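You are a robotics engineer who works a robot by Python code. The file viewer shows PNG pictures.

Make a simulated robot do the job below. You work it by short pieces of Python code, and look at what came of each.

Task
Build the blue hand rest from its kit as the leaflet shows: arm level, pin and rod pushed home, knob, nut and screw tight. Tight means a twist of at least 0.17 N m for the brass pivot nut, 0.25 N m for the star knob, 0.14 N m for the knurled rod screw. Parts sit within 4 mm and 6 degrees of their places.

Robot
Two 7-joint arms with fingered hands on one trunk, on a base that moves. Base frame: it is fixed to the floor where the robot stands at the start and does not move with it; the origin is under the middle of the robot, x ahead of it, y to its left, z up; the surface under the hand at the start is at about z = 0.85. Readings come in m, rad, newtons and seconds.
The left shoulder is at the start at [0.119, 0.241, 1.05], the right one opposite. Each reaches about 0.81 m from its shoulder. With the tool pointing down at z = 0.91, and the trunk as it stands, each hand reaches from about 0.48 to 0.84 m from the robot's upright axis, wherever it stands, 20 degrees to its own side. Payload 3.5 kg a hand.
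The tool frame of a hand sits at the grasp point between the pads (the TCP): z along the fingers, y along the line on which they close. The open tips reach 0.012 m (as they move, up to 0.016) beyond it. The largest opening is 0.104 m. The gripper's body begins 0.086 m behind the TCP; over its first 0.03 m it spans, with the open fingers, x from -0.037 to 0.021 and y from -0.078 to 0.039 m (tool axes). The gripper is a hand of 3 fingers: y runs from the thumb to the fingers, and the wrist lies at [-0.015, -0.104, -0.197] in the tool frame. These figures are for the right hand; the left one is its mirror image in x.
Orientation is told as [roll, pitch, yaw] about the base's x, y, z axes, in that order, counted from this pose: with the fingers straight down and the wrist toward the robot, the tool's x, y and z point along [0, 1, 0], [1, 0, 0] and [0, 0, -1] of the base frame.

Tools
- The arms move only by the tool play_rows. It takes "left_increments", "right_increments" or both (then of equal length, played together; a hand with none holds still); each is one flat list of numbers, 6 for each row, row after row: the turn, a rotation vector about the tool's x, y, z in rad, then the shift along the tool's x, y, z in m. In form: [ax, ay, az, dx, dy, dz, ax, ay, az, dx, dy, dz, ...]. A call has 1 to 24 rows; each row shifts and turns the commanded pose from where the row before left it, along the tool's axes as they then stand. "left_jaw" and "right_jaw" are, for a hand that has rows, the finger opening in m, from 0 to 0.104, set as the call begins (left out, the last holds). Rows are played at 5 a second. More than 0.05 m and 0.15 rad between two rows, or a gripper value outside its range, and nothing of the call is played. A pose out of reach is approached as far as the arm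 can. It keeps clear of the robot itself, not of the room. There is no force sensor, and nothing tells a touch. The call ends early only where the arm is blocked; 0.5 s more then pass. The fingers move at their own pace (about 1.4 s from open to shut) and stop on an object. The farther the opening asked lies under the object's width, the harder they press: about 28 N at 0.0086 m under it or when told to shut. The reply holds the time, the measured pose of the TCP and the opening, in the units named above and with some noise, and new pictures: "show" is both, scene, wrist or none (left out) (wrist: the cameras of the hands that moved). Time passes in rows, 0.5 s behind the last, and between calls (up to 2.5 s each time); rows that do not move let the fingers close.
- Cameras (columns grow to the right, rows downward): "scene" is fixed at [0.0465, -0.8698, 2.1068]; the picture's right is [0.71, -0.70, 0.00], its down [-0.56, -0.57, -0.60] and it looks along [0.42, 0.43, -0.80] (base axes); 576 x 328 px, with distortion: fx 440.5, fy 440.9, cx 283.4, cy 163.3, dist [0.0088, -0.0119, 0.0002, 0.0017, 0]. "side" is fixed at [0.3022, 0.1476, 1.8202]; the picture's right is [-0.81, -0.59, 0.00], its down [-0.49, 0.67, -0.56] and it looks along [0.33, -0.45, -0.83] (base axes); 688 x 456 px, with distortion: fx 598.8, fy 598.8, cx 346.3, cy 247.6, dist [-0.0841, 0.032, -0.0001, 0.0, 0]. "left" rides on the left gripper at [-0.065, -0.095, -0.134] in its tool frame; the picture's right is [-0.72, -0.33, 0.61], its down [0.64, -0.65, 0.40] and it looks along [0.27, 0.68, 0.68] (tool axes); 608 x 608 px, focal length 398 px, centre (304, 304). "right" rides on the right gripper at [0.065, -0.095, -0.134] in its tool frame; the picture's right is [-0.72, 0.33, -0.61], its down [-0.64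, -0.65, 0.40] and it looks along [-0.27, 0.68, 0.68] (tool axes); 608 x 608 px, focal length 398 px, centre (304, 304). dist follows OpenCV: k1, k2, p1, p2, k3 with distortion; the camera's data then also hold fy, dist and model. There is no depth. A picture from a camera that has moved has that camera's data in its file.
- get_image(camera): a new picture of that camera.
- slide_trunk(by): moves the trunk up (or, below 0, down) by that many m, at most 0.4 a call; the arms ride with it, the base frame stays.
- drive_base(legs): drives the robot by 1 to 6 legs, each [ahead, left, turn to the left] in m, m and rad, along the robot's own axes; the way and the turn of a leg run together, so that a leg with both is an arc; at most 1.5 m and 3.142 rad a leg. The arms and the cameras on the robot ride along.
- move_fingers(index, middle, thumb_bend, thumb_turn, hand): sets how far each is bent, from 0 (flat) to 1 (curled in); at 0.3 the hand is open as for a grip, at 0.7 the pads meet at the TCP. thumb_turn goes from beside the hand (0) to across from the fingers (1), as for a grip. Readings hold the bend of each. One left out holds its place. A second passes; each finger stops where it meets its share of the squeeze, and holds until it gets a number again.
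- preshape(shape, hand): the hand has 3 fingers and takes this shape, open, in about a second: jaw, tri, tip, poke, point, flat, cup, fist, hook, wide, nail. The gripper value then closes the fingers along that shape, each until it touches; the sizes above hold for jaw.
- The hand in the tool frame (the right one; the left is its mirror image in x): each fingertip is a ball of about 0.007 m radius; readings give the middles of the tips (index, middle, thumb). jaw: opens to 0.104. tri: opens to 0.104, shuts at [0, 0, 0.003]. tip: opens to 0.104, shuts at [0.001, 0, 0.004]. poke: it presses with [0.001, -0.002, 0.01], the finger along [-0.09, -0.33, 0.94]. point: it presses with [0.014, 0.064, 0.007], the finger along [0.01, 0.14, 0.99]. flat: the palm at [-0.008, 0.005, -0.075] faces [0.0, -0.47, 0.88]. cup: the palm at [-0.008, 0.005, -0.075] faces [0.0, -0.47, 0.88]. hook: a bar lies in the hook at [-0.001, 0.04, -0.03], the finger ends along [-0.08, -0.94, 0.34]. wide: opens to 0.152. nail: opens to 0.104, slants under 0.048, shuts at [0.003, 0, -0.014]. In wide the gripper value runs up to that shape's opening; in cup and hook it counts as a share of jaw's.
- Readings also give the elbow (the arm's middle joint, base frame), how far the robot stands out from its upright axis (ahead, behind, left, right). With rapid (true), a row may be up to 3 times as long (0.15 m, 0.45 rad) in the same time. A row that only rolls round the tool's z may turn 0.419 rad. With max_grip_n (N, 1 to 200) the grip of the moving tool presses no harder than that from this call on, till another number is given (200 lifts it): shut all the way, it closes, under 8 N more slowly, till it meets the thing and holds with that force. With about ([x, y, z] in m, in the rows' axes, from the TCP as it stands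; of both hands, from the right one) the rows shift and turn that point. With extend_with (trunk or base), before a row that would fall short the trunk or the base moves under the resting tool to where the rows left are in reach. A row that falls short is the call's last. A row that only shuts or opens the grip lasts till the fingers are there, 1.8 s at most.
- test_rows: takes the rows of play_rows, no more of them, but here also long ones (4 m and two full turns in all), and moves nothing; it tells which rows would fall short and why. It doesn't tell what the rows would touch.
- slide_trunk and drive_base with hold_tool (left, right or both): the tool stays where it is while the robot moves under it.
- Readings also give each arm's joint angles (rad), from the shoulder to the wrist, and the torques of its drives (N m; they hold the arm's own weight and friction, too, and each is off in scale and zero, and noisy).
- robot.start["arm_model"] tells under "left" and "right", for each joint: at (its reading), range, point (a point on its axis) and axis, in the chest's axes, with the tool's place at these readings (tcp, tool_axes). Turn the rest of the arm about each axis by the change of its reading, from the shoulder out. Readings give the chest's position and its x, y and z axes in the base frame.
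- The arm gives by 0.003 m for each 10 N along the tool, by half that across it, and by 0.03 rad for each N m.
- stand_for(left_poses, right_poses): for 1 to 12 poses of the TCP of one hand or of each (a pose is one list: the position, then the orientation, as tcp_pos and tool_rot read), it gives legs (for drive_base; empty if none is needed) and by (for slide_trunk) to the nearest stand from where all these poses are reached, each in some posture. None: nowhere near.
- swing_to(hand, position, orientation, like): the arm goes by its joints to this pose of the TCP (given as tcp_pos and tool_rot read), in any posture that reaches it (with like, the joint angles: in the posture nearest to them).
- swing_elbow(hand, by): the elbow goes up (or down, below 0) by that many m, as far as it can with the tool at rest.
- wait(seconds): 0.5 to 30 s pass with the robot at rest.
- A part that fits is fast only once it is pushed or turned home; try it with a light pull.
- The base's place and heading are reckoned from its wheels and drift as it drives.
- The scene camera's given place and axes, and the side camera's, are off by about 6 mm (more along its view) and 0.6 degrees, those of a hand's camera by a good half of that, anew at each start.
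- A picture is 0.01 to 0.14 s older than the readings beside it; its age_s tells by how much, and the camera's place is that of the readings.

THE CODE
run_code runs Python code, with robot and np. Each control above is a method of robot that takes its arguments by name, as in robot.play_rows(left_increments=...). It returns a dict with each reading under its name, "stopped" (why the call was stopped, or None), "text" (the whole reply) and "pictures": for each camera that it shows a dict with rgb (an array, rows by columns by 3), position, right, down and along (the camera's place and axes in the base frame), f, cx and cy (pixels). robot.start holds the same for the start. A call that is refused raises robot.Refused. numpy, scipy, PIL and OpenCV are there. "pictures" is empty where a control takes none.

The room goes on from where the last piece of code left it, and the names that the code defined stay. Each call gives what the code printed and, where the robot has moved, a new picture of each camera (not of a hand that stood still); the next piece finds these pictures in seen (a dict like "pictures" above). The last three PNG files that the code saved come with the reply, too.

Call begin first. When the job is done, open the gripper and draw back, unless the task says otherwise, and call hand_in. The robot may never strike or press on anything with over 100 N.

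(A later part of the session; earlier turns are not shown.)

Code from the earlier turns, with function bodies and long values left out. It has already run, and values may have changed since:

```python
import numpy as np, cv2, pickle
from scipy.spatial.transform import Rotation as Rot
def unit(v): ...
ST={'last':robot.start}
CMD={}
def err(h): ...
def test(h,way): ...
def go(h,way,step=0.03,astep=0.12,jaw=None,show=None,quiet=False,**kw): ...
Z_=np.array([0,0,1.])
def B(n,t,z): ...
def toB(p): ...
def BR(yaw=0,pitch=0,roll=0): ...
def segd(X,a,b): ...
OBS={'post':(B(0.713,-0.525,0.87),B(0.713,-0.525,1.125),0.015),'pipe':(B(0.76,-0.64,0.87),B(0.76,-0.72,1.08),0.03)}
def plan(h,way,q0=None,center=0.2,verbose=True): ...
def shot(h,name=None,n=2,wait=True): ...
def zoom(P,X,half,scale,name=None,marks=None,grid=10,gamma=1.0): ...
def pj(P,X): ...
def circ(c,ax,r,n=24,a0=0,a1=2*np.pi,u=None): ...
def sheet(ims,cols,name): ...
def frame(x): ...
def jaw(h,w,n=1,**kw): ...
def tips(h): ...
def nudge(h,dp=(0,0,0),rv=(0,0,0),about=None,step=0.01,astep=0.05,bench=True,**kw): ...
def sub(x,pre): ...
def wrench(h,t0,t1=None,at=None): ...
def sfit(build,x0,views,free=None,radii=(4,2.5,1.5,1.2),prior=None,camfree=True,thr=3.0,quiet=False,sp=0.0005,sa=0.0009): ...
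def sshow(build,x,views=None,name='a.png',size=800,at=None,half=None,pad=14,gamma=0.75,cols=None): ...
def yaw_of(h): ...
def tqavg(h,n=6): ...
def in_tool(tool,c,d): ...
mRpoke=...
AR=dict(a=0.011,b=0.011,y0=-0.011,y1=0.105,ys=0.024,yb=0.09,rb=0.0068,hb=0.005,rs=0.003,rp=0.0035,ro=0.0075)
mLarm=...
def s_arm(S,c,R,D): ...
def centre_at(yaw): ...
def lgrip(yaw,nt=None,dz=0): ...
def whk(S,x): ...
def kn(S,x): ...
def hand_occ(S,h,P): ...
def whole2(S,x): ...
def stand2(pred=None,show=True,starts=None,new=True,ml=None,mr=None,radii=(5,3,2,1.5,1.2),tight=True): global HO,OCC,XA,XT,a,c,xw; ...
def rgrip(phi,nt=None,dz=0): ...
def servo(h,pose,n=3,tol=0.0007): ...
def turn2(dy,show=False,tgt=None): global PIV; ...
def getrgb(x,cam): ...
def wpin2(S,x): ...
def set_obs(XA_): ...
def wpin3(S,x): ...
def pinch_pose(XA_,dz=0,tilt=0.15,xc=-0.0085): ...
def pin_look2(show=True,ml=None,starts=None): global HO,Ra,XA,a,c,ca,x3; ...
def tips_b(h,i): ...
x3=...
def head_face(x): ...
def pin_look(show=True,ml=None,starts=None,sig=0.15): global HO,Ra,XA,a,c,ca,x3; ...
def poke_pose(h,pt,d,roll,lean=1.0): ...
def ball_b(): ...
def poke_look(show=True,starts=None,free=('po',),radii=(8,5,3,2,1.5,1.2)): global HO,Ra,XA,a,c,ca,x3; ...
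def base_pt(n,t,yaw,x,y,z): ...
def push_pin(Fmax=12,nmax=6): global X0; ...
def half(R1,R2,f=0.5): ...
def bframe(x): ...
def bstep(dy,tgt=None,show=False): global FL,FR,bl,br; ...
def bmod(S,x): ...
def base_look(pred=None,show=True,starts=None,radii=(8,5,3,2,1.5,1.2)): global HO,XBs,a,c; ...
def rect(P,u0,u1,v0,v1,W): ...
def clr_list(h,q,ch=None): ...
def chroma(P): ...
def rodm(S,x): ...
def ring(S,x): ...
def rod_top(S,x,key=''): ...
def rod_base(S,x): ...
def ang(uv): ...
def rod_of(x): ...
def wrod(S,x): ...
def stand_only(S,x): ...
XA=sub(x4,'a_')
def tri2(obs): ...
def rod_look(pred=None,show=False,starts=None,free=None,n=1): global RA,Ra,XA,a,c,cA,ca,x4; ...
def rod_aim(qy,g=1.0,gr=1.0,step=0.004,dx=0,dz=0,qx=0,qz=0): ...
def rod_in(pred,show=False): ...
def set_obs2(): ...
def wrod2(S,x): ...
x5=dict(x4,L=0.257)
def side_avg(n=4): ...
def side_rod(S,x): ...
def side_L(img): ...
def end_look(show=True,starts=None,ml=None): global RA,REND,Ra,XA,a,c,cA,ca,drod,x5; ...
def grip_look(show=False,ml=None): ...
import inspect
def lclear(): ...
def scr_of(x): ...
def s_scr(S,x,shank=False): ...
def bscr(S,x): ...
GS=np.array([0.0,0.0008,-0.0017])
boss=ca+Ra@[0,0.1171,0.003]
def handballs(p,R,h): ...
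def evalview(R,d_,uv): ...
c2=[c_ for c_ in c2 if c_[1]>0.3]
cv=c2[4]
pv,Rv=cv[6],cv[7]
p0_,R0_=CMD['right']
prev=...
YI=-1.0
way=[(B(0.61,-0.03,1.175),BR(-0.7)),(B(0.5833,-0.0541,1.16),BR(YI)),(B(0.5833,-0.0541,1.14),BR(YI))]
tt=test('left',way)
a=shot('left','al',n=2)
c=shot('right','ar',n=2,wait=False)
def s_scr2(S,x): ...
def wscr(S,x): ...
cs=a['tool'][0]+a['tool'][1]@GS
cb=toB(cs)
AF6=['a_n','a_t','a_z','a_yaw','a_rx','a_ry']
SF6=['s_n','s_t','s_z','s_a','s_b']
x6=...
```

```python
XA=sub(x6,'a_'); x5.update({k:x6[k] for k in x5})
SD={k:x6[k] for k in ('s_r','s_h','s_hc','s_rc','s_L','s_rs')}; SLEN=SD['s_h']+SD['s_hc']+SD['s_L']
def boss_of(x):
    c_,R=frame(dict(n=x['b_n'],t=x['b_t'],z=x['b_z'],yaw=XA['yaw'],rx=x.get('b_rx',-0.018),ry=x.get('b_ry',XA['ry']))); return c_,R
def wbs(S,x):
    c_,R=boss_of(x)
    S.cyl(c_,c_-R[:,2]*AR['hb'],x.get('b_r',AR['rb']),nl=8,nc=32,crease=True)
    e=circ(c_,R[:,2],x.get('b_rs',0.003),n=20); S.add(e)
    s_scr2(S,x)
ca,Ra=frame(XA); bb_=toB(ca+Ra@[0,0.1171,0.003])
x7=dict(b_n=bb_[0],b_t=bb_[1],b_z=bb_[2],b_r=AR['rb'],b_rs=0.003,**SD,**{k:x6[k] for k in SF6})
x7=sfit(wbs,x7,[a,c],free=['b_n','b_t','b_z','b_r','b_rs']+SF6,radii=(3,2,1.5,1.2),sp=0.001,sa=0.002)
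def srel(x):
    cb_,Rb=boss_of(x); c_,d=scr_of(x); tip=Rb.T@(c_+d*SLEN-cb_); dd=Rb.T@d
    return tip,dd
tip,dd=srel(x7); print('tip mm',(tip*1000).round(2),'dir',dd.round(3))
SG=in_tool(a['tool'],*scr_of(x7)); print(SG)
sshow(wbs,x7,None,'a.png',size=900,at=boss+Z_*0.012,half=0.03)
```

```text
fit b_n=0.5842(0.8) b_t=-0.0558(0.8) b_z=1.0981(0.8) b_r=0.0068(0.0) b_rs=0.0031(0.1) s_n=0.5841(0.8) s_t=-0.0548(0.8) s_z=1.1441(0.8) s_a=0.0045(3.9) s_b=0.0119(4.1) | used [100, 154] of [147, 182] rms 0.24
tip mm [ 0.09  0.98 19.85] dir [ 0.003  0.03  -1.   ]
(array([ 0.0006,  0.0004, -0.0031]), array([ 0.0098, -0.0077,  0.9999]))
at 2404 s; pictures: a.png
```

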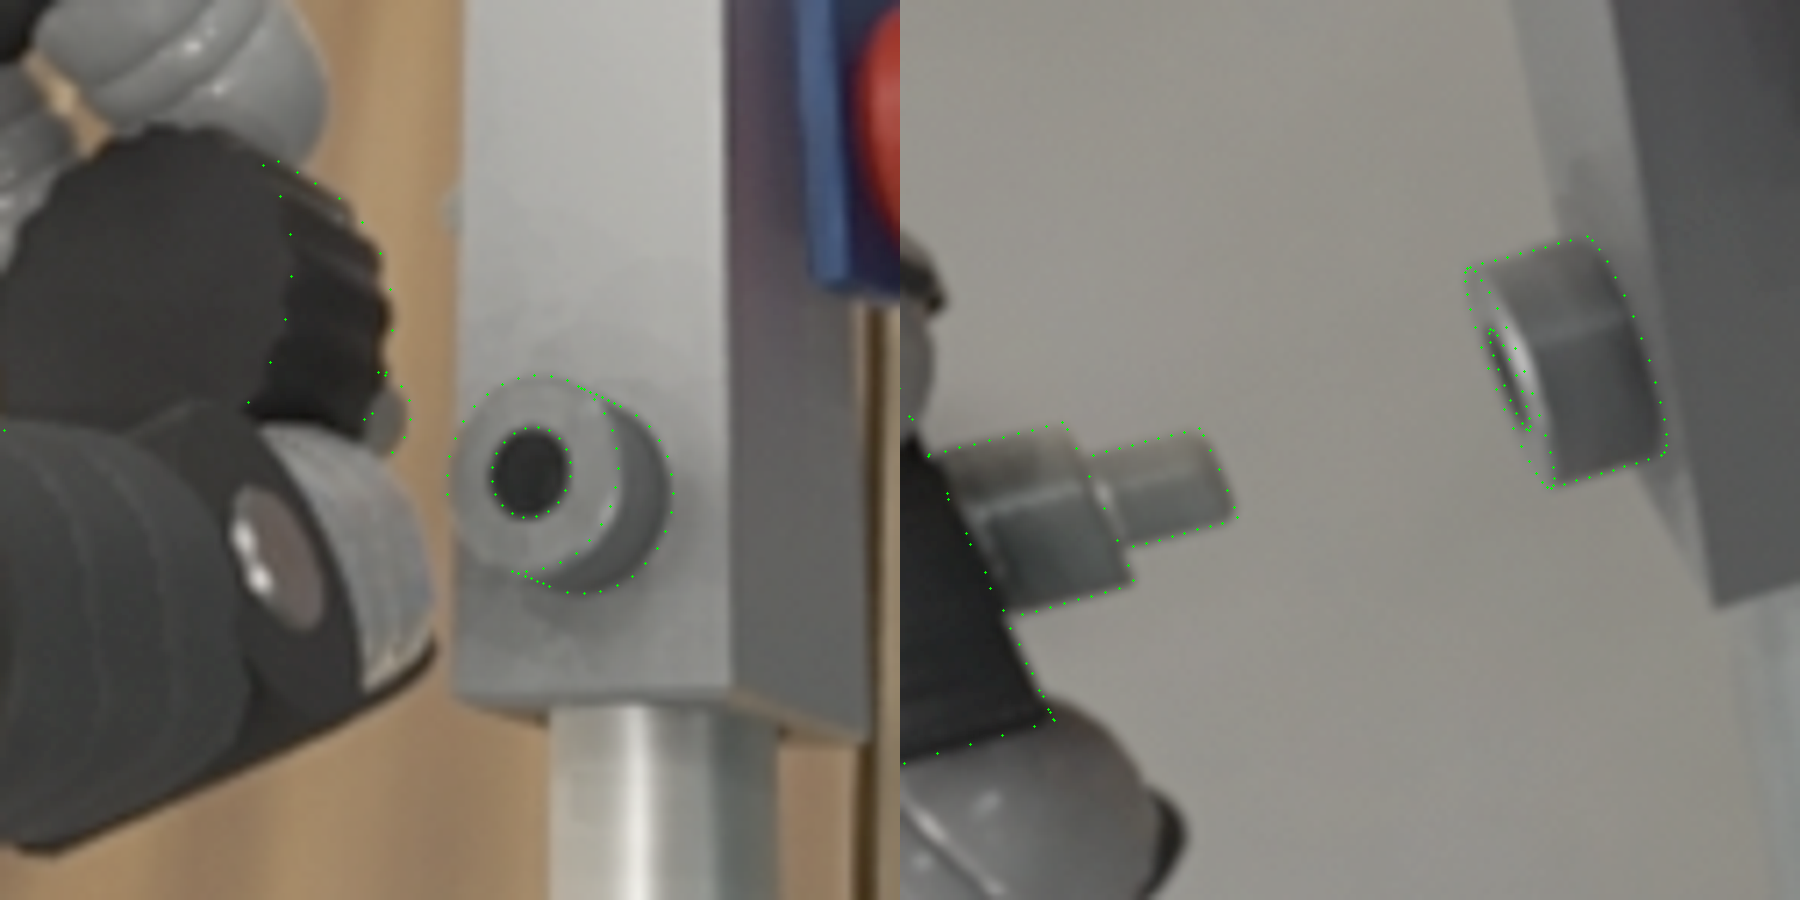

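```python
x7['b_rx']=-0.014; x7['b_ry']=-0.003
def scr_look(show=True,ml=None,held=True):
    global a,c,x7,SG
    a=shot('left','al',n=2); c=shot('right','ar',n=2,wait=False)
    a['mask']=mLarm if ml is None else ml; c['mask']=mRpoke
    x=dict(x7)
    if held:
        cs=a['tool'][0]+a['tool'][1]@SG[0]; d=toB(a['tool'][1]@SG[1]); cb=toB(cs)
        x.update(s_n=cb[0],s_t=cb[1],s_z=cb[2],s_a=-d[0]/d[2],s_b=-d[1]/d[2])
    pr={'b_n':(x['b_n'],0.002),'b_t':(x['b_t'],0.002),'b_z':(x['b_z'],0.001),'s_a':(x['s_a'],0.02),'s_b':(x['s_b'],0.02)}
    x7=sfit(wbs,x,[a,c],free=['b_n','b_t','b_z']+SF6,radii=(4,2.5,1.5,1.2),sp=0.0008,sa=0.0015,prior=pr)
    tip,dd=srel(x7)
    SG=in_tool(a['tool'],*scr_of(x7))
    print('tip mm',(tip*1000).round(2),'dir',dd.round(3),'in tool',(SG[0]*1000).round(1),SG[1].round(3))
    if show: sshow(wbs,x7,None,'a.png',size=800,at=boss_of(x7)[0]+Z_*0.008,half=0.03)
    return tip,dd
def scr_to(h,gr=1.0,gp=1.0,step=0.003):
    cb_,Rb=boss_of(x7); c_,d=scr_of(x7); tipw=c_+d*SLEN
    rv=np.cross(d,-Rb[:,2])*gr
    e=Rb.T@(cb_+Rb[:,2]*h-tipw); e[:2]*=gp
    nudge('left',Rb@e,rv=rv,about=tipw,bench=False,step=step,quiet=True)
scr_to(0.009); scr_look(show=False)
scr_to(0.004,gp=0.8); scr_look()
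```

```text
fit b_n=0.5836(0.6) b_t=-0.0558(0.6) b_z=1.0980(0.5) s_n=0.5832(0.6) s_t=-0.0547(0.6) s_z=1.1329(0.5) s_a=0.0069(5.0) s_b=-0.0157(5.4) | used [76, 150] of [141, 167] rms 0.24
tip mm [-0.17  0.55  8.75] dir [ 0.003 -0.002 -1.   ] in tool [ 0.9  0.4 -3.3] [ 0.012 -0.001  1.   ]
fit b_n=0.5843(0.6) b_t=-0.0561(0.6) b_z=1.0982(0.5) s_n=0.5843(0.6) s_t=-0.0557(0.6) s_z=1.1283(0.5) s_a=0.0056(3.0) s_b=-0.0188(3.3) | used [68, 162] of [132, 182] rms 0.24
tip mm [ 0.25 -0.14  3.91] dir [ 0.002 -0.005 -1.   ] in tool [ 0.2 -0.7 -3.5] [0.011 0.001 1.   ]
at 2407 s; pictures: scene, left, side, a.png
```

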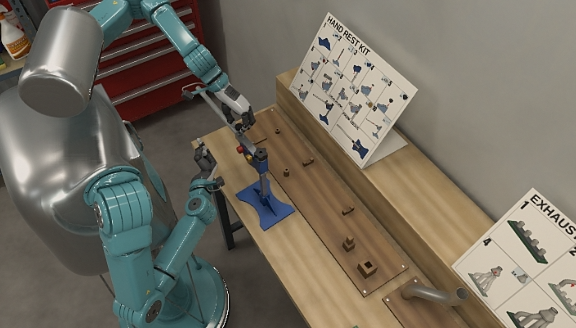

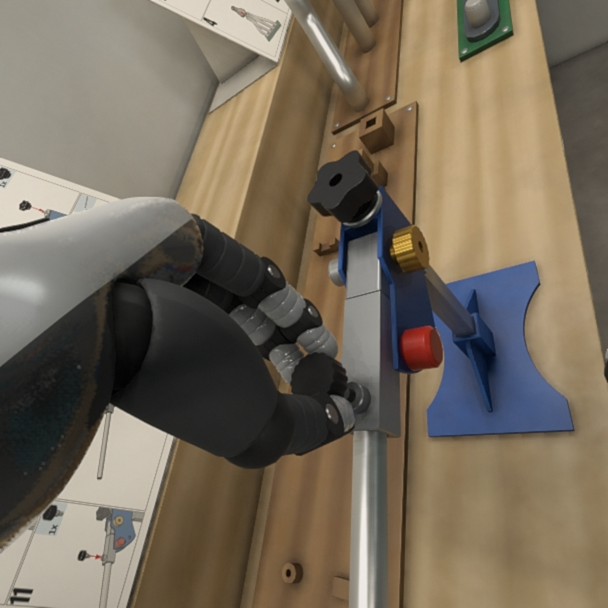

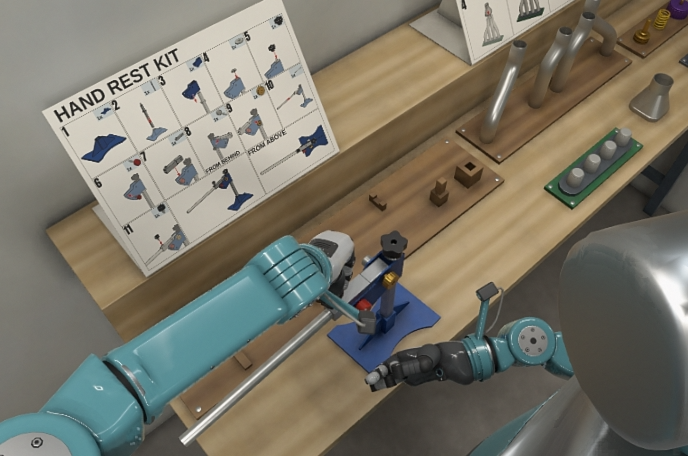

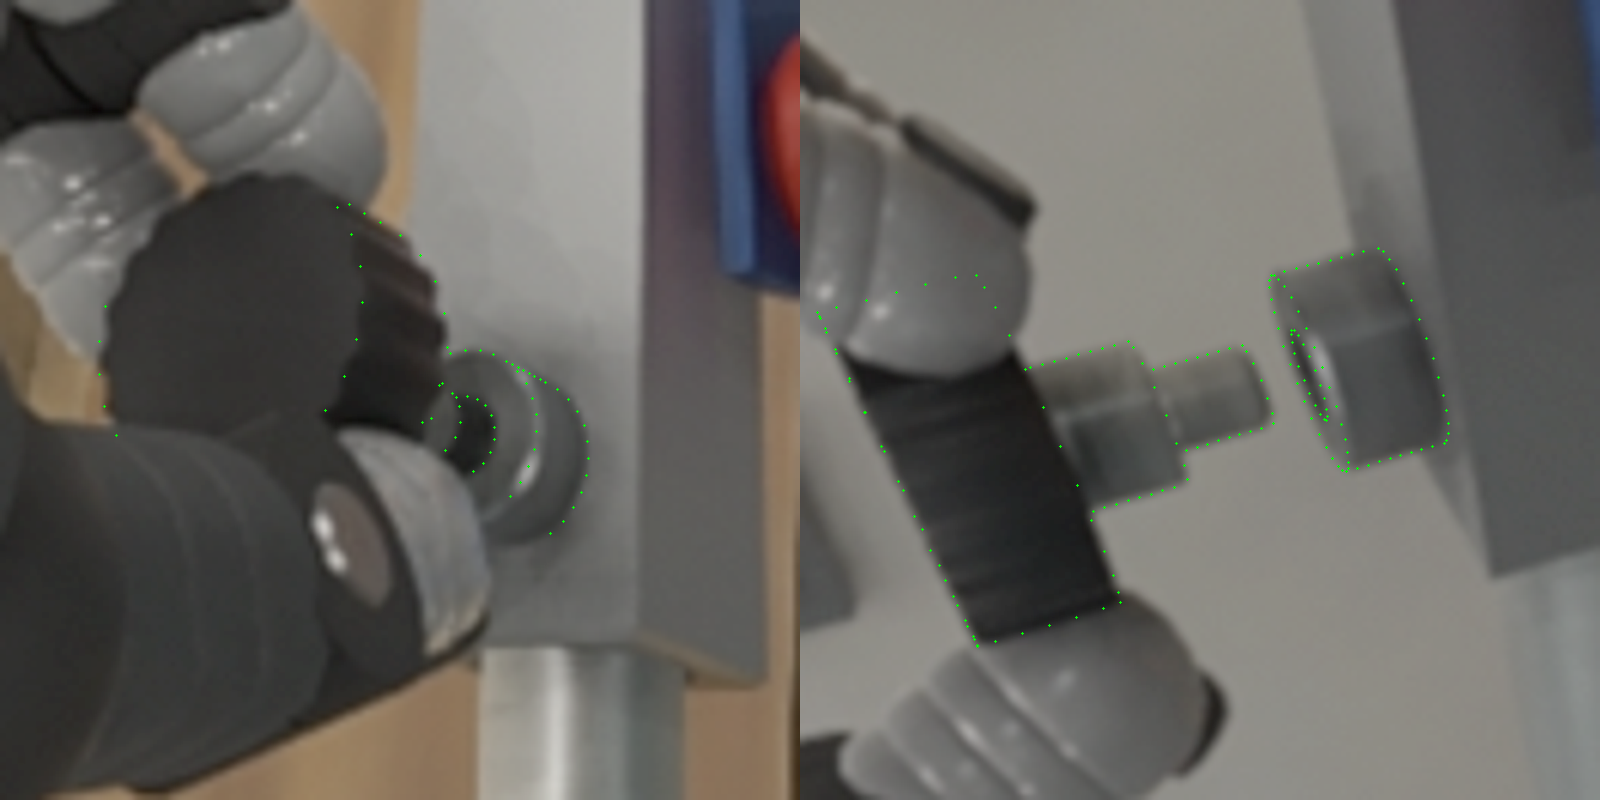

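```python
bz0=x7['b_z']; T0=tqavg('left',3)[0]
for h in (0.0012,-0.0008,-0.0028):
    scr_to(h,gr=0.0,gp=0.7,step=0.001); tip,dd=scr_look(show=False)
    w=wrench('left',T0); print('   F',w[:3].round(1),'boss dz %.2f'%((x7['b_z']-bz0)*1000))
    if tip[2]>h+0.0012 or x7['b_z']<bz0-0.0009 or np.hypot(*tip[:2])>0.001: print('STOP'); break
sshow(wbs,x7,None,'a.png',size=800,at=boss_of(x7)[0]+Z_*0.008,half=0.03)
```

```text
fit b_n=0.5838(0.6) b_t=-0.0557(0.6) b_z=1.0981(0.5) s_n=0.5840(0.6) s_t=-0.0549(0.6) s_z=1.1254(0.5) s_a=-0.0043(3.4) s_b=-0.0268(3.4) | used [62, 148] of [129, 179] rms 0.24
tip mm [0.1  0.14 1.09] dir [-0.008 -0.013 -1.   ] in tool [ 0.4  0.  -3.7] [-0.002  0.003  1.   ]
   F [ 0.3 -0.4 -1.1] boss dz -0.07
fit b_n=0.5840(0.6) b_t=-0.0551(0.6) b_z=1.0978(0.5) s_n=0.5833(0.6) s_t=-0.0557(0.6) s_z=1.1229(0.5) s_a=-0.0212(3.6) s_b=-0.0305(3.7) | used [49, 143] of [114, 159] rms 0.24
tip mm [-1.31 -1.25 -1.11] dir [-0.025 -0.016 -1.   ] in tool [ 0.8  0.2 -3.7] [-0.018 -0.002  1.   ]
   F [-1.   0.8  0.9] boss dz -0.37
STOP
at 2411 s; pictures: scene, left, side, a.png
```

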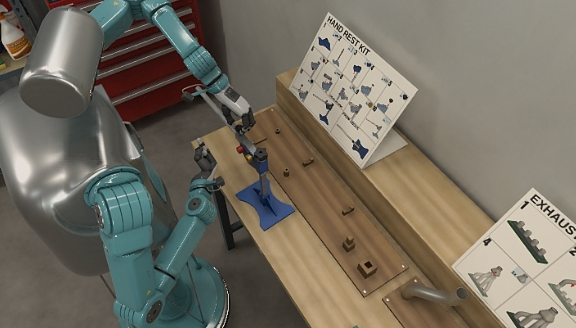

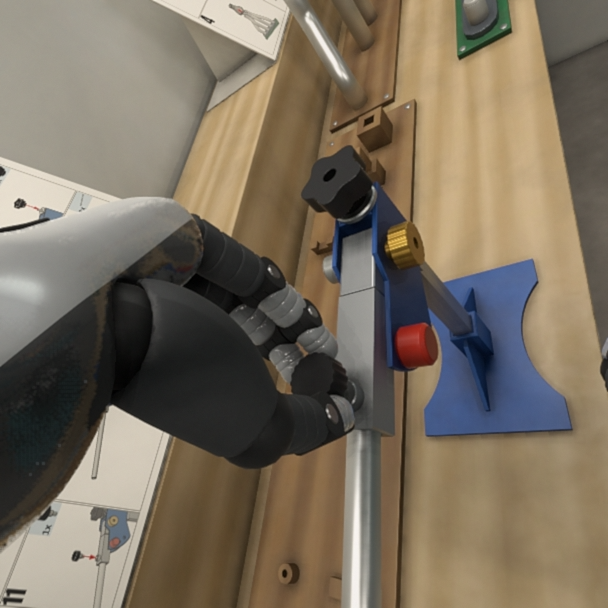

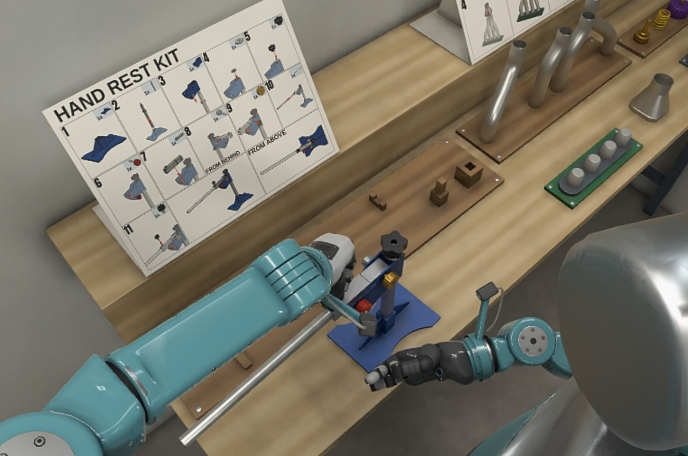

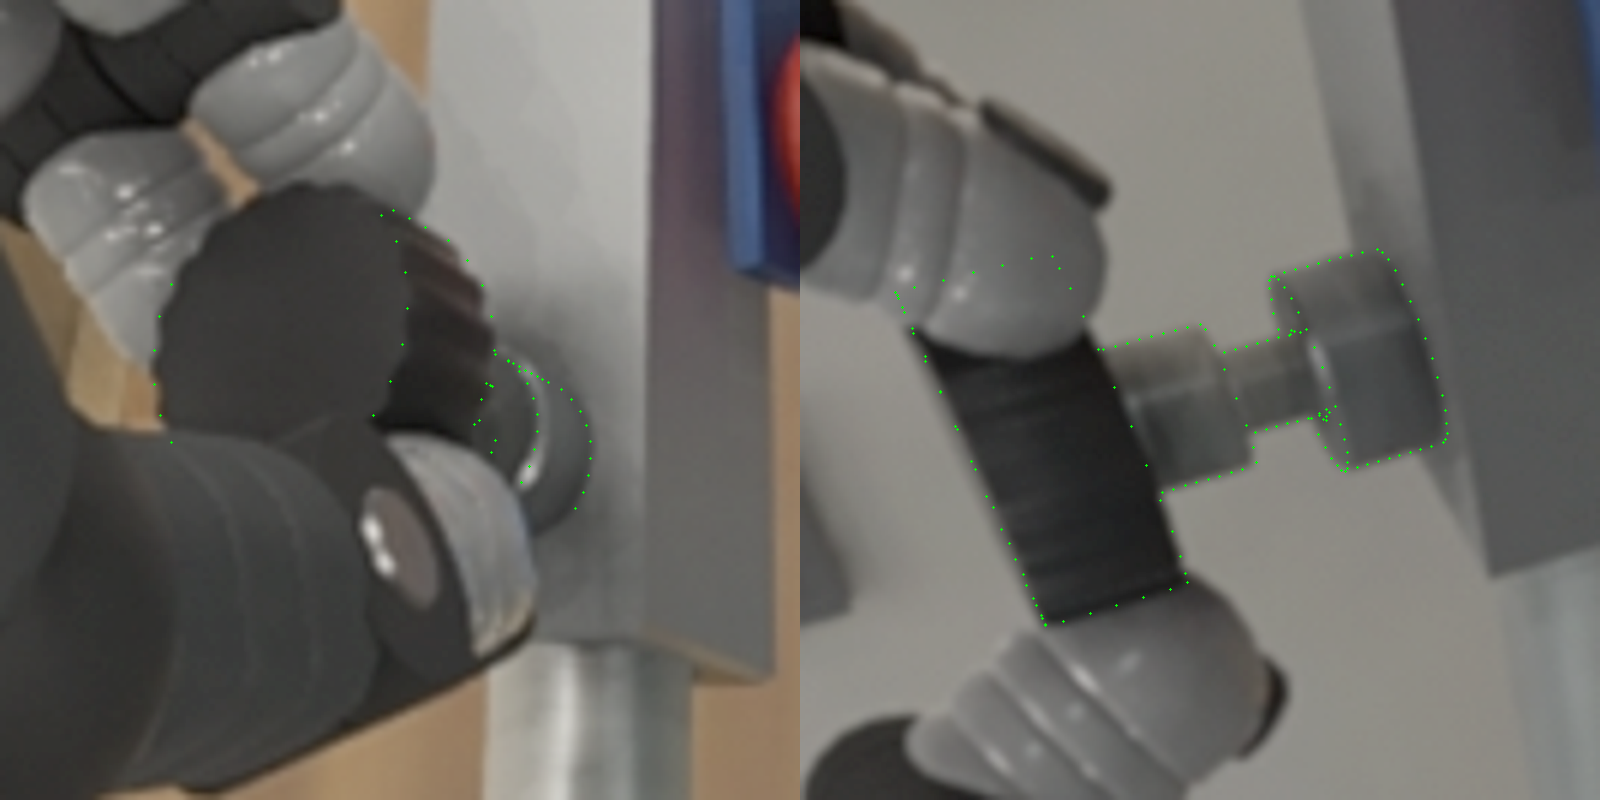

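```python
SG0=(np.array([0.0005,0.0,-0.0036]),unit(np.array([0.008,0.001,1.0])))
def scr_look2(show=True,ml=None,name='a.png'):
    global a,c,x7
    a=shot('left','al',n=2); c=shot('right','ar',n=2,wait=False)
    a['mask']=mLarm if ml is None else ml; c['mask']=mRpoke
    x=dict(x7)
    cs=a['tool'][0]+a['tool'][1]@SG0[0]; d=toB(a['tool'][1]@SG0[1]); cb=toB(cs)
    x.update(s_n=cb[0],s_t=cb[1],s_z=cb[2],s_a=-d[0]/d[2],s_b=-d[1]/d[2])
    pr={'b_n':(0.5839,0.0004),'b_t':(-0.0557,0.0004),'b_z':(1.0981,0.001),'s_a':(x['s_a'],0.01),'s_b':(x['s_b'],0.01),'s_n':(x['s_n'],0.0005),'s_t':(x['s_t'],0.0005)}
    x.update(b_n=0.5839,b_t=-0.0557)
    x7=sfit(wbs,x,[c],free=['b_n','b_t','b_z']+SF6,radii=(4,2.5,1.5,1.2),camfree=False,prior=pr,quiet=True)
    tip,dd=srel(x7); g=in_tool(a['tool'],*scr_of(x7))
    print('tip mm',(tip*1000).round(2),'dir',dd.round(3),'in tool',(g[0]*1000).round(1),g[1].round(3),'boss',np.round([x7['b_n'],x7['b_t'],x7['b_z']],4))
    if show: sshow(wbs,x7,[a,c],name,size=800,at=boss_of(x7)[0]+Z_*0.008,half=0.03)
    return tip,dd
Rb=boss_of(x7)[1]; AX=Rb[:,2]
tip,dd=scr_look2(False); bz0=x7['b_z']
for k in range(2):
    nudge('left',-AX*0.0017,bench=False,step=0.001,quiet=True)
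    z0=tip[2]; tip,dd=scr_look2(k==1); print('   F',wrench('left',T0)[:3].round(1))
    if z0-tip[2]<0.0007 or x7['b_z']<bz0-0.0008: print('STOP'); sshow(wbs,x7,[a,c],'a.png',size=800,at=boss_of(x7)[0]+Z_*0.008,half=0.03); break
```

```text
tip mm [-0.89 -1.02 -1.01] dir [-0.008 -0.008 -1.   ] in tool [ 0.6  0.2 -4.6] [0.001 0.    1.   ] boss [ 0.5839 -0.0552  1.0987]
tip mm [-0.56 -0.54 -3.03] dir [-0.019 -0.02  -1.   ] in tool [ 0.4 -0.3 -3.8] [-0.016  0.004  1.   ] boss [ 0.5838 -0.0551  1.0987]
   F [-1.   0.5 -0.3]
tip mm [-0.54 -0.46 -3.03] dir [-0.02  -0.022 -1.   ] in tool [ 0.6 -0.3 -3.8] [-0.016  0.003  1.   ] boss [ 0.5839 -0.0552  1.0986]
   F [ 0.1 -1.3 -1.7]
STOP
at 2414 s; pictures: scene, side, a.png
```

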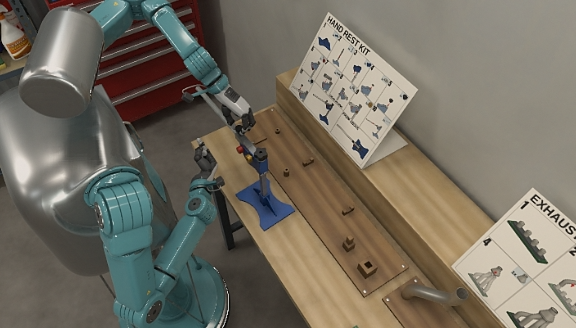

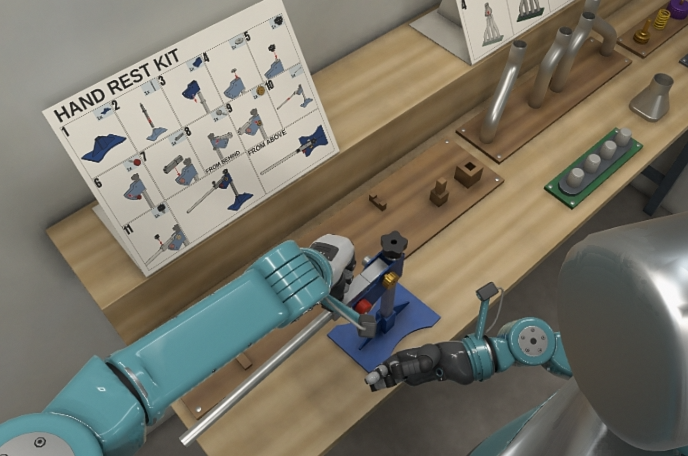

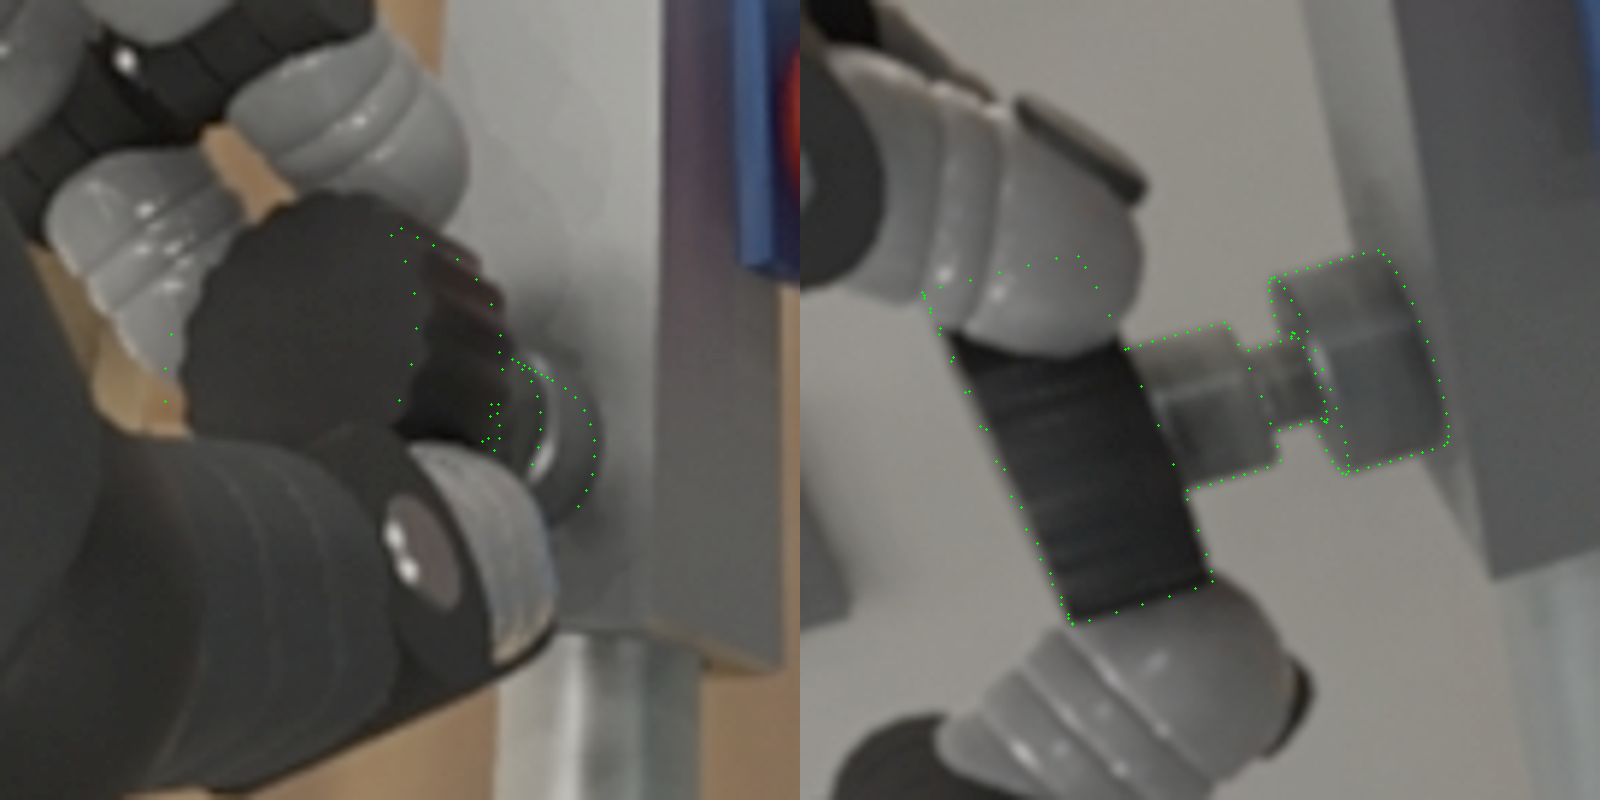

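```python
print('err',toB(err('left')[0])*1000)
BOSS=B(0.5839,-0.0557,1.0981)
def lat_err(G=None):
    G=SG0[0] if G is None else G
    P=shot('left',n=1,wait=False)['tool']; top=P[0]+P[1]@G
    e=BOSS-top; e-=AX*(e@AX); return e
def sturn(d,feed=0.00016,astep=0.075,corr=0.0009,G=None):
    G=SG0[0] if G is None else G
    p,R=CMD['left']
    nudge('left',-AX*feed*d,rv=-AX*d,about=p+R@G,bench=False,astep=astep,quiet=True)
    e=lat_err(G)
    if np.linalg.norm(e)>corr: nudge('left',e*0.6,bench=False,quiet=True)
    return e
print('lat',(toB(lat_err())*1000).round(1))
ims=[]
for k in range(3):
    e=sturn(0.3); tip,dd=scr_look2(False); w=wrench('left',T0)
    print('   yaw %.2f'%yaw_of('left'),'lat',(toB(e)*1000).round(1),'F',w.round(2),'w',ST['last']['left_width'])
    ims.append(zoom(c,BOSS+Z_*0.012,55,5,gamma=0.7))
    if np.hypot(x7['b_n']-0.5839,x7['b_t']+0.0552)>0.002 or np.linalg.norm(e)>0.0025: print('STOP'); break
sheet(ims,3,'a.png')
```

```text
err [-0.9472  0.4746  0.6888]
lat [-0.  -0.4  0. ]
tip mm [-0.12 -0.09 -3.24] dir [-0.024 -0.017 -1.   ] in tool [ 1.4  0.5 -3.6] [-0.014  0.004  1.   ] boss [ 0.5841 -0.0554  1.0986]
   yaw -1.30 lat [ 0.1 -0.6  0. ] F [ 0.18  0.29  0.27 -0.14  0.27 -0.16] w 0.0143
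tip mm [ 0.24  0.53 -4.1 ] dir [-0.008  0.026 -1.   ] in tool [ 0.3 -0.3 -3.9] [ 0.002 -0.03   1.   ] boss [ 0.5841 -0.0554  1.0987]
   yaw -1.60 lat [ 1.  -0.7  0. ] F [-1.26  0.88  0.2  -0.33  0.08 -0.11] w 0.0147
tip mm [-1.64 -1.13 -5.12] dir [-0.028 -0.025 -0.999] in tool [-0.8 -0.6 -3.8] [-0.002  0.027  1.   ] boss [ 0.5839 -0.0553  1.0986]
   yaw -1.90 lat [-1.1 -0.1 -0. ] F [-3.31  0.22  0.58 -0.2  -0.19 -0.01] w 0.0148
at 2421 s; pictures: scene, left, side, a.png
```

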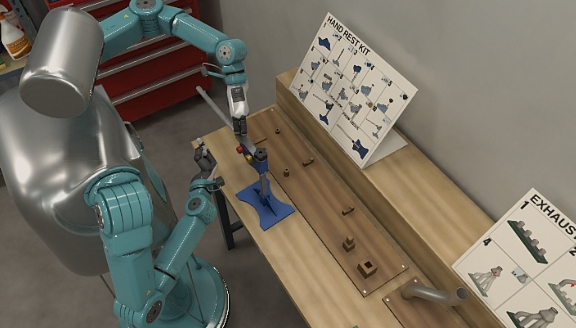

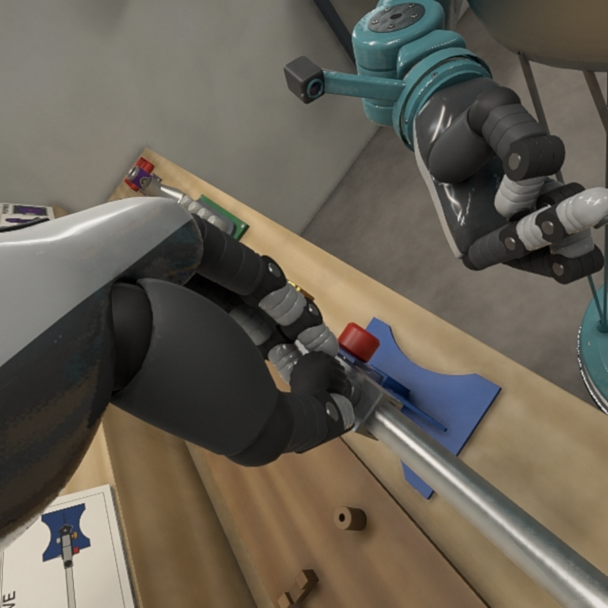

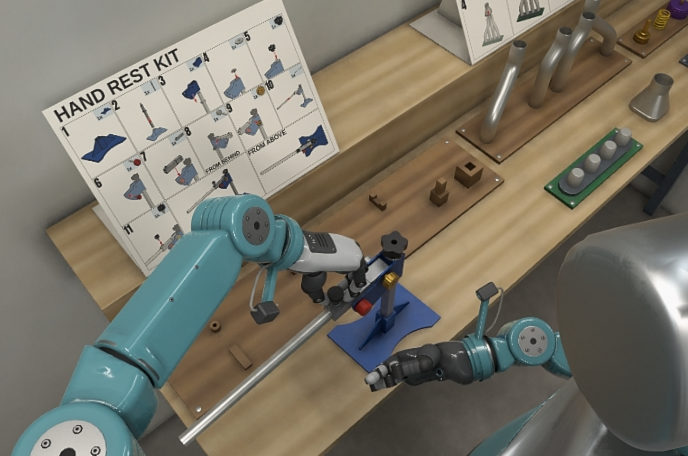

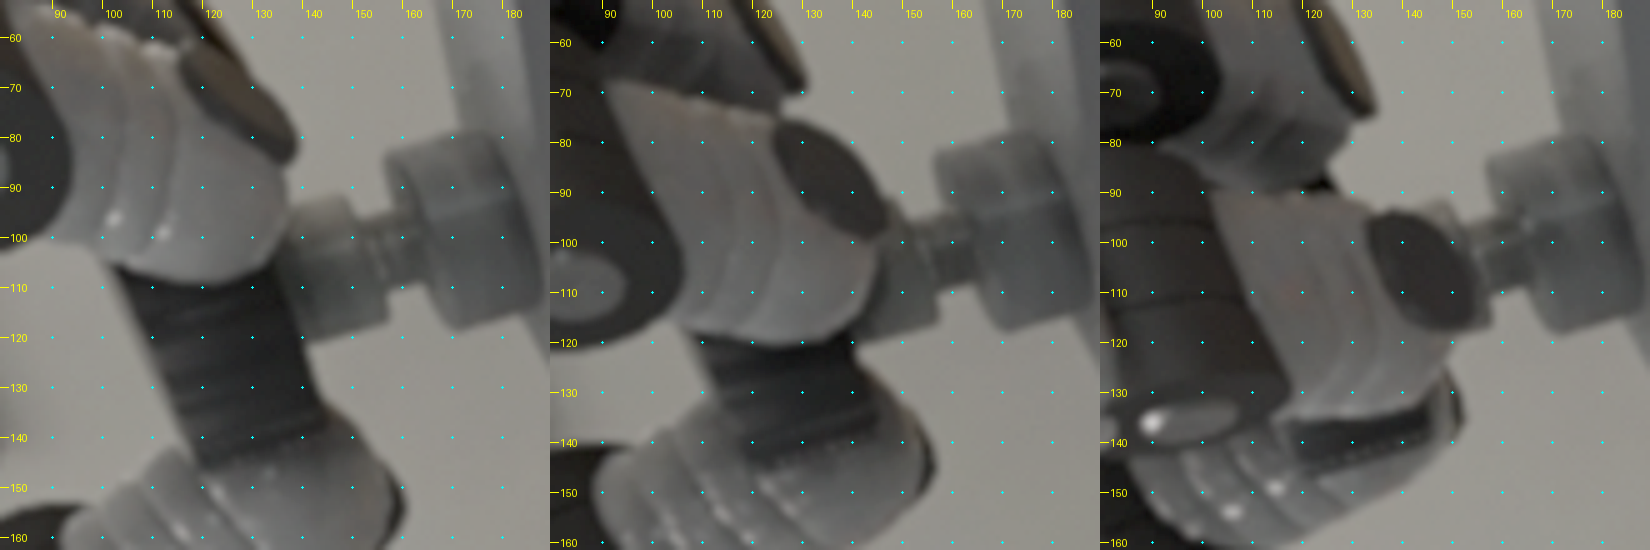

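```python
from scipy.ndimage import map_coordinates, gaussian_filter1d
def collar(P,side=-1):
    # grey profile along the axis, 3.9 mm beside it, as seen by the right camera
    v=unit(BOSS-P['position']); s=unit(np.cross(AX,v))
    if (pj(P,BOSS+s*0.004)-pj(P,BOSS)).ravel()[1]<0: s=-s
    hs=np.linspace(-0.012,0.012,241); out=[]
    g=np.asarray(P['rgb'],float).mean(2)
    pr=[]
    for rr in (0.0035,0.0039,0.0043):
        uv=pj(P,BOSS+s*rr+hs[:,None]*AX); pr.append(map_coordinates(g,[uv[:,1],uv[:,0]],order=3))
    return hs,np.mean(pr,0)
def gapm(P):
    hs,p=collar(P); d=np.gradient(gaussian_filter1d(p,2)); m=(hs>0.0005)&(hs<0.009)
    i=np.argmin(np.where(m,d,0)); j=np.argmax(np.where((hs>-0.002)&(hs<hs[i]),d,0))
    return round(hs[i]*1000,2),round(hs[j]*1000,2),round(d[i],2)
print('before',gapm(c)); c_before=c
nudge('left',-AX*0.0012,bench=False,step=0.0006,quiet=True)
c=shot('right','ar',n=2); print('after',gapm(c),'err',(toB(err('left')[0])*1000).round(1)); print(wrench('left',T0,tqavg('left',3)[0]).round(2))
sheet([zoom(P,BOSS+Z_*0.004,30,12,gamma=0.7) for P in (c_before,c)],2,'a.png')
```

```text
before (np.float64(4.5), np.float64(1.4), np.float64(-7.24))
after (np.float64(4.5), np.float64(1.4), np.float64(-6.54)) err [ 0.6 -0.9  0.3]
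[-2.36  1.16  0.07 -0.39 -0.04 -0.05]
at 2423 s; pictures: scene, side, a.png
```

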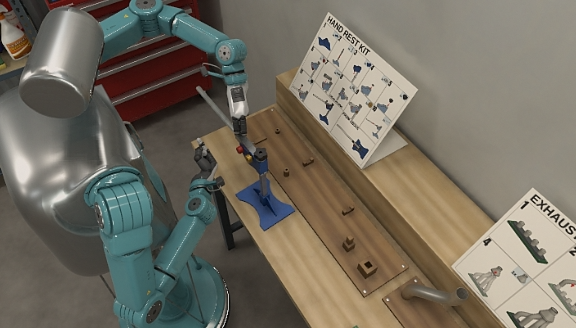

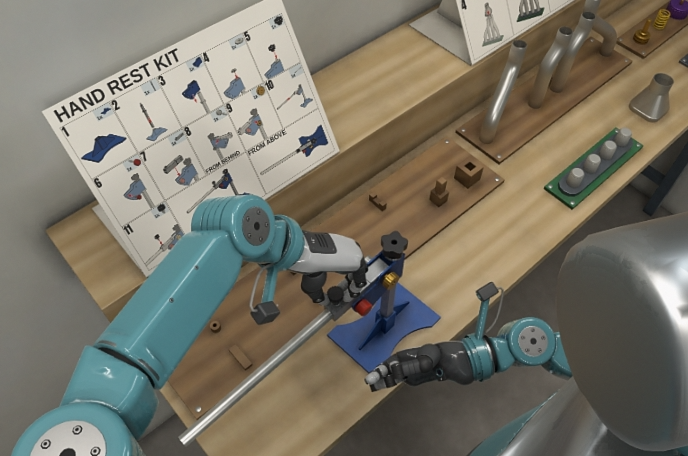

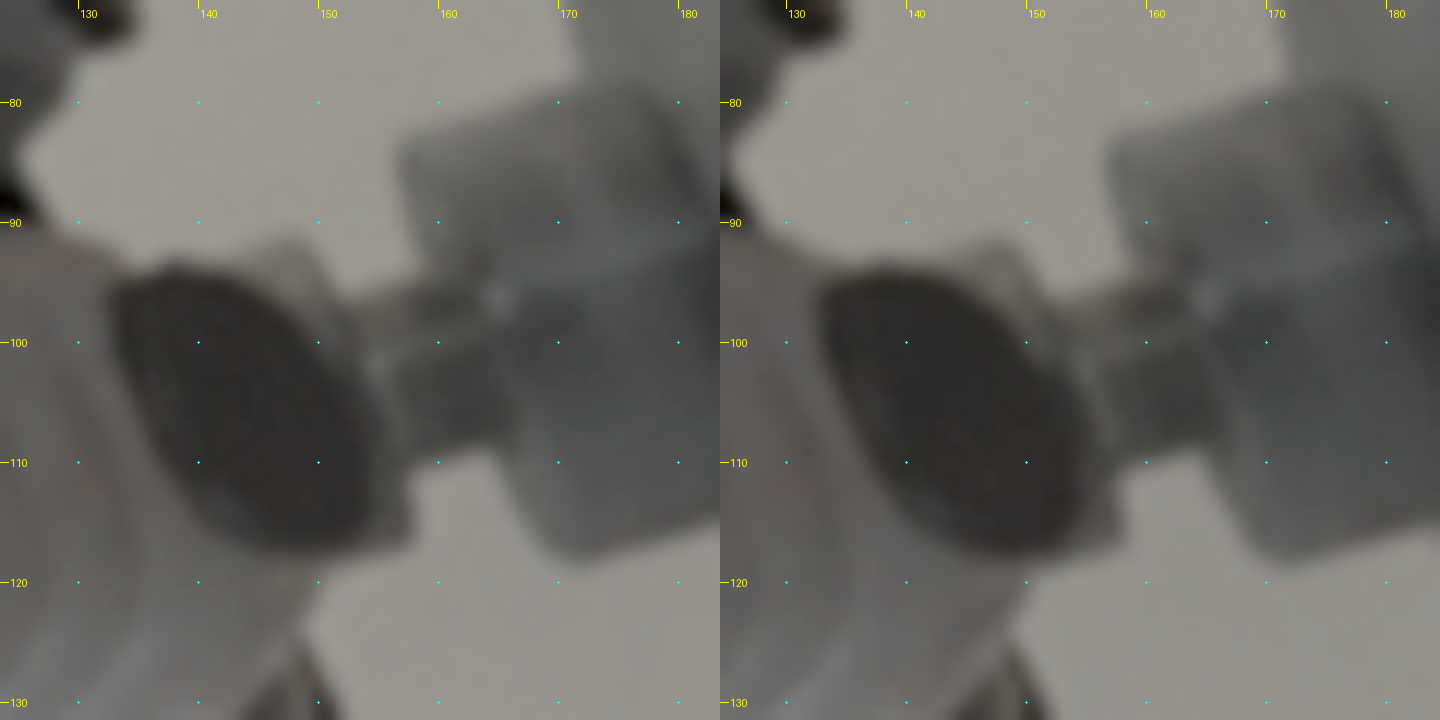

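```python
T1=tqavg('left',3)[0]; c_before=c
nudge('left',-AX*0.0015,bench=False,step=0.0008,quiet=True)
c=shot('right','ar',n=2); print('after',gapm(c),'err',(toB(err('left')[0])*1000).round(1)); print(wrench('left',T1,tqavg('left',3)[0]).round(2)); tips('left')
sheet([zoom(P,BOSS+Z_*0.004,30,12,gamma=0.7) for P in (c_before,c)],2,'a.png')
```

```text
after (np.float64(4.3), np.float64(1.2), np.float64(-7.37)) err [-0.7 -0.9  2.8]
[-0.52  0.23 -1.32  0.02 -0.13  0.11]
tri w 0.0153 [[-0.0091, 0.0132, 0.004], [0.0098, 0.0133, 0.0036], [-0.0001, -0.017, 0.0032]] [0.66, 0.65, 0.63, 1.0]
at 2428 s; pictures: scene, side, a.png
```

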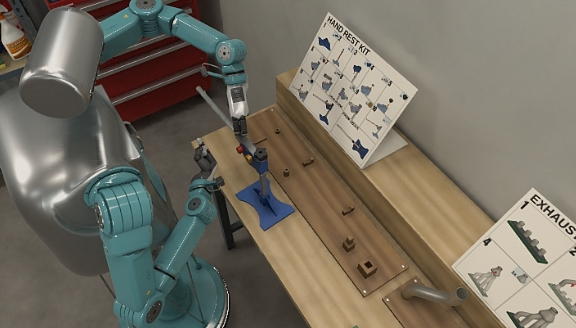

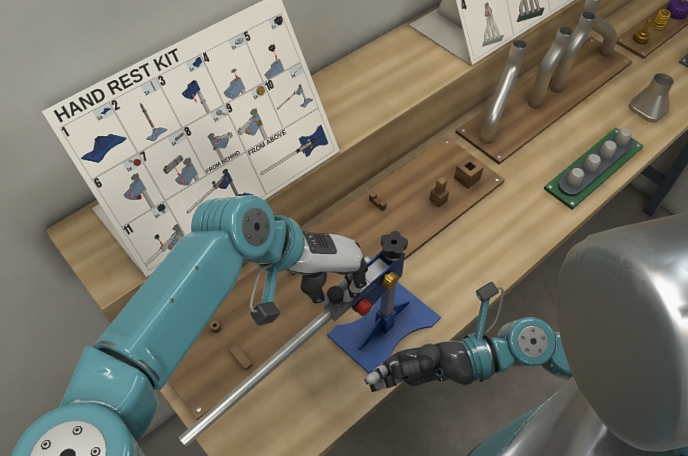

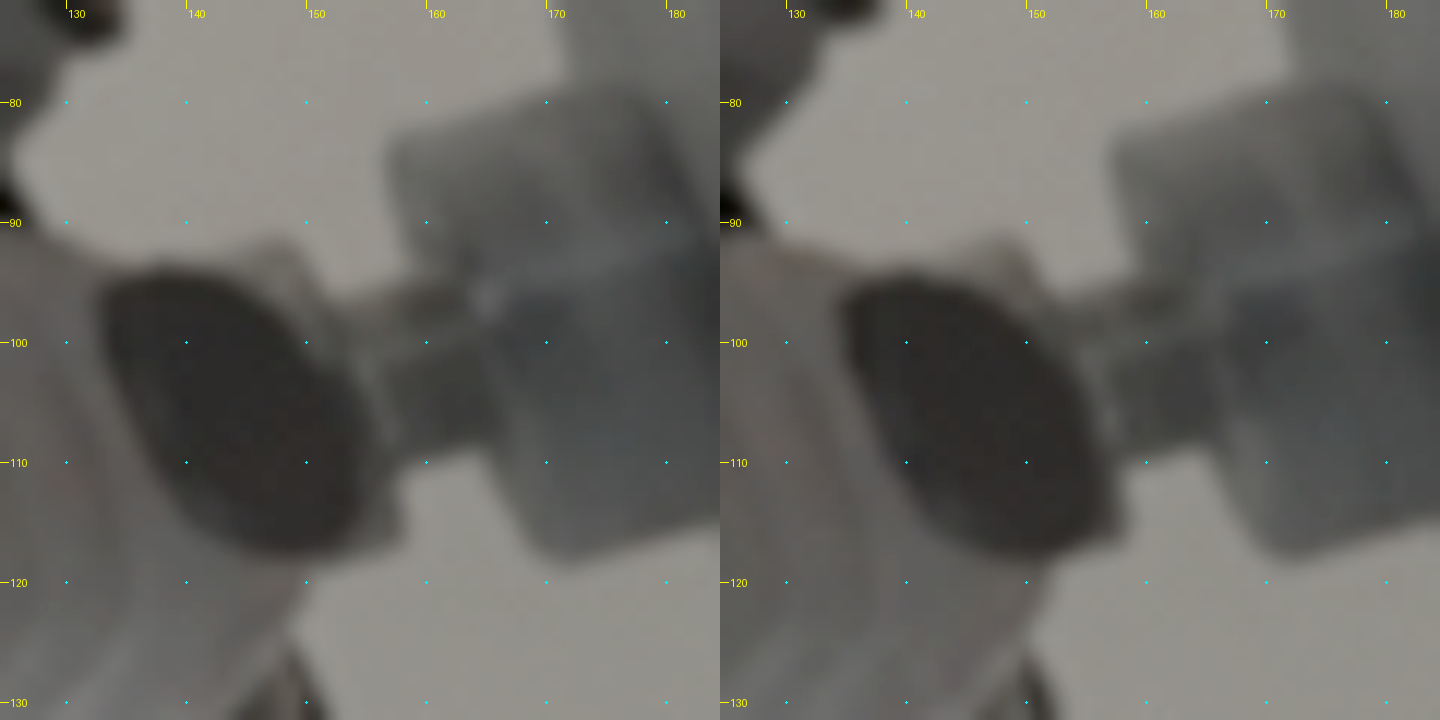

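```python
nudge('left',AX*0.0013,bench=False,step=0.0008,quiet=True)
e=sturn(0.35); c=shot('right','ar',n=2); print(gapm(c),'yaw',yaw_of('left'),(toB(e)*1000).round(1)); lclear()
jaw('left',0.022,2); jaw('left',0.034,2); tips('left')
RT=Rot.from_rotvec(np.cross(Z_,AX)).as_matrix(); GS2=np.array([0.0005,0.0,-0.003])
def spose(yaw,top):
    R=RT@BR(yaw); return BOSS+AX*top-R@GS2,R
TOP=0.0228
c=shot('right','ar',n=2); print(gapm(c)); c_before=c
y0=yaw_of('left'); way=[spose(y,TOP) for y in np.linspace(y0,0.3,8)[1:]]
print(test('left',way))
go('left',way[:3],astep=0.14,step=0.01); print(servo('left',way[2]))
a=shot('left','al',n=2); c=shot('right','ar',n=2,wait=False); print(gapm(c))
sheet([zoom(a,BOSS+Z_*0.015,60,6,gamma=0.7),zoom(c,BOSS+Z_*0.012,60,6,gamma=0.7)],2,'a.png')
```

```text
(np.float64(4.2), np.float64(1.2), np.float64(-5.85)) yaw -2.2501005723004015 [ 0.6  0.3 -0. ]
elbow [0.505 0.251 1.33 ] margin 0.68 {'upper': (0.193, 'rod'), 'fore': (0.172, 'brk'), 'wrist': (0.129, 'brk'), 'palm': (0.063, 'brk'), 'cam': (0.132, 'rod')}
tri w 0.0322 [[-0.0089, 0.0243, 0.0039], [0.0084, 0.0238, 0.0037], [0.0015, -0.0245, 0.0036]] [0.57, 0.57, 0.58, 1.0]
(np.float64(2.5), np.float64(1.3), np.float64(-6.99))
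every row is in reach
left fingertips at the last pose, as now bent (base frame): [[0.583, -0.186, 1.114], [0.582, -0.168, 1.114], [0.534, -0.18, 1.115]]
left t 2435.2 p [ 0.5581 -0.1791  1.1185] rpy [-0.003 -0.018 -1.369] w 0.0322 err mm [-0.3 -1.4  0.6] mrad [-4. -0.  1.] q [1.873, 0.503, -1.963, 1.962, 1.414, -0.611, 0.431]
[ 0.7  0.  -1.7]
(np.float64(4.4), np.float64(1.4), np.float64(-5.92))
at 2439 s; pictures: scene, left, side, a.png
```

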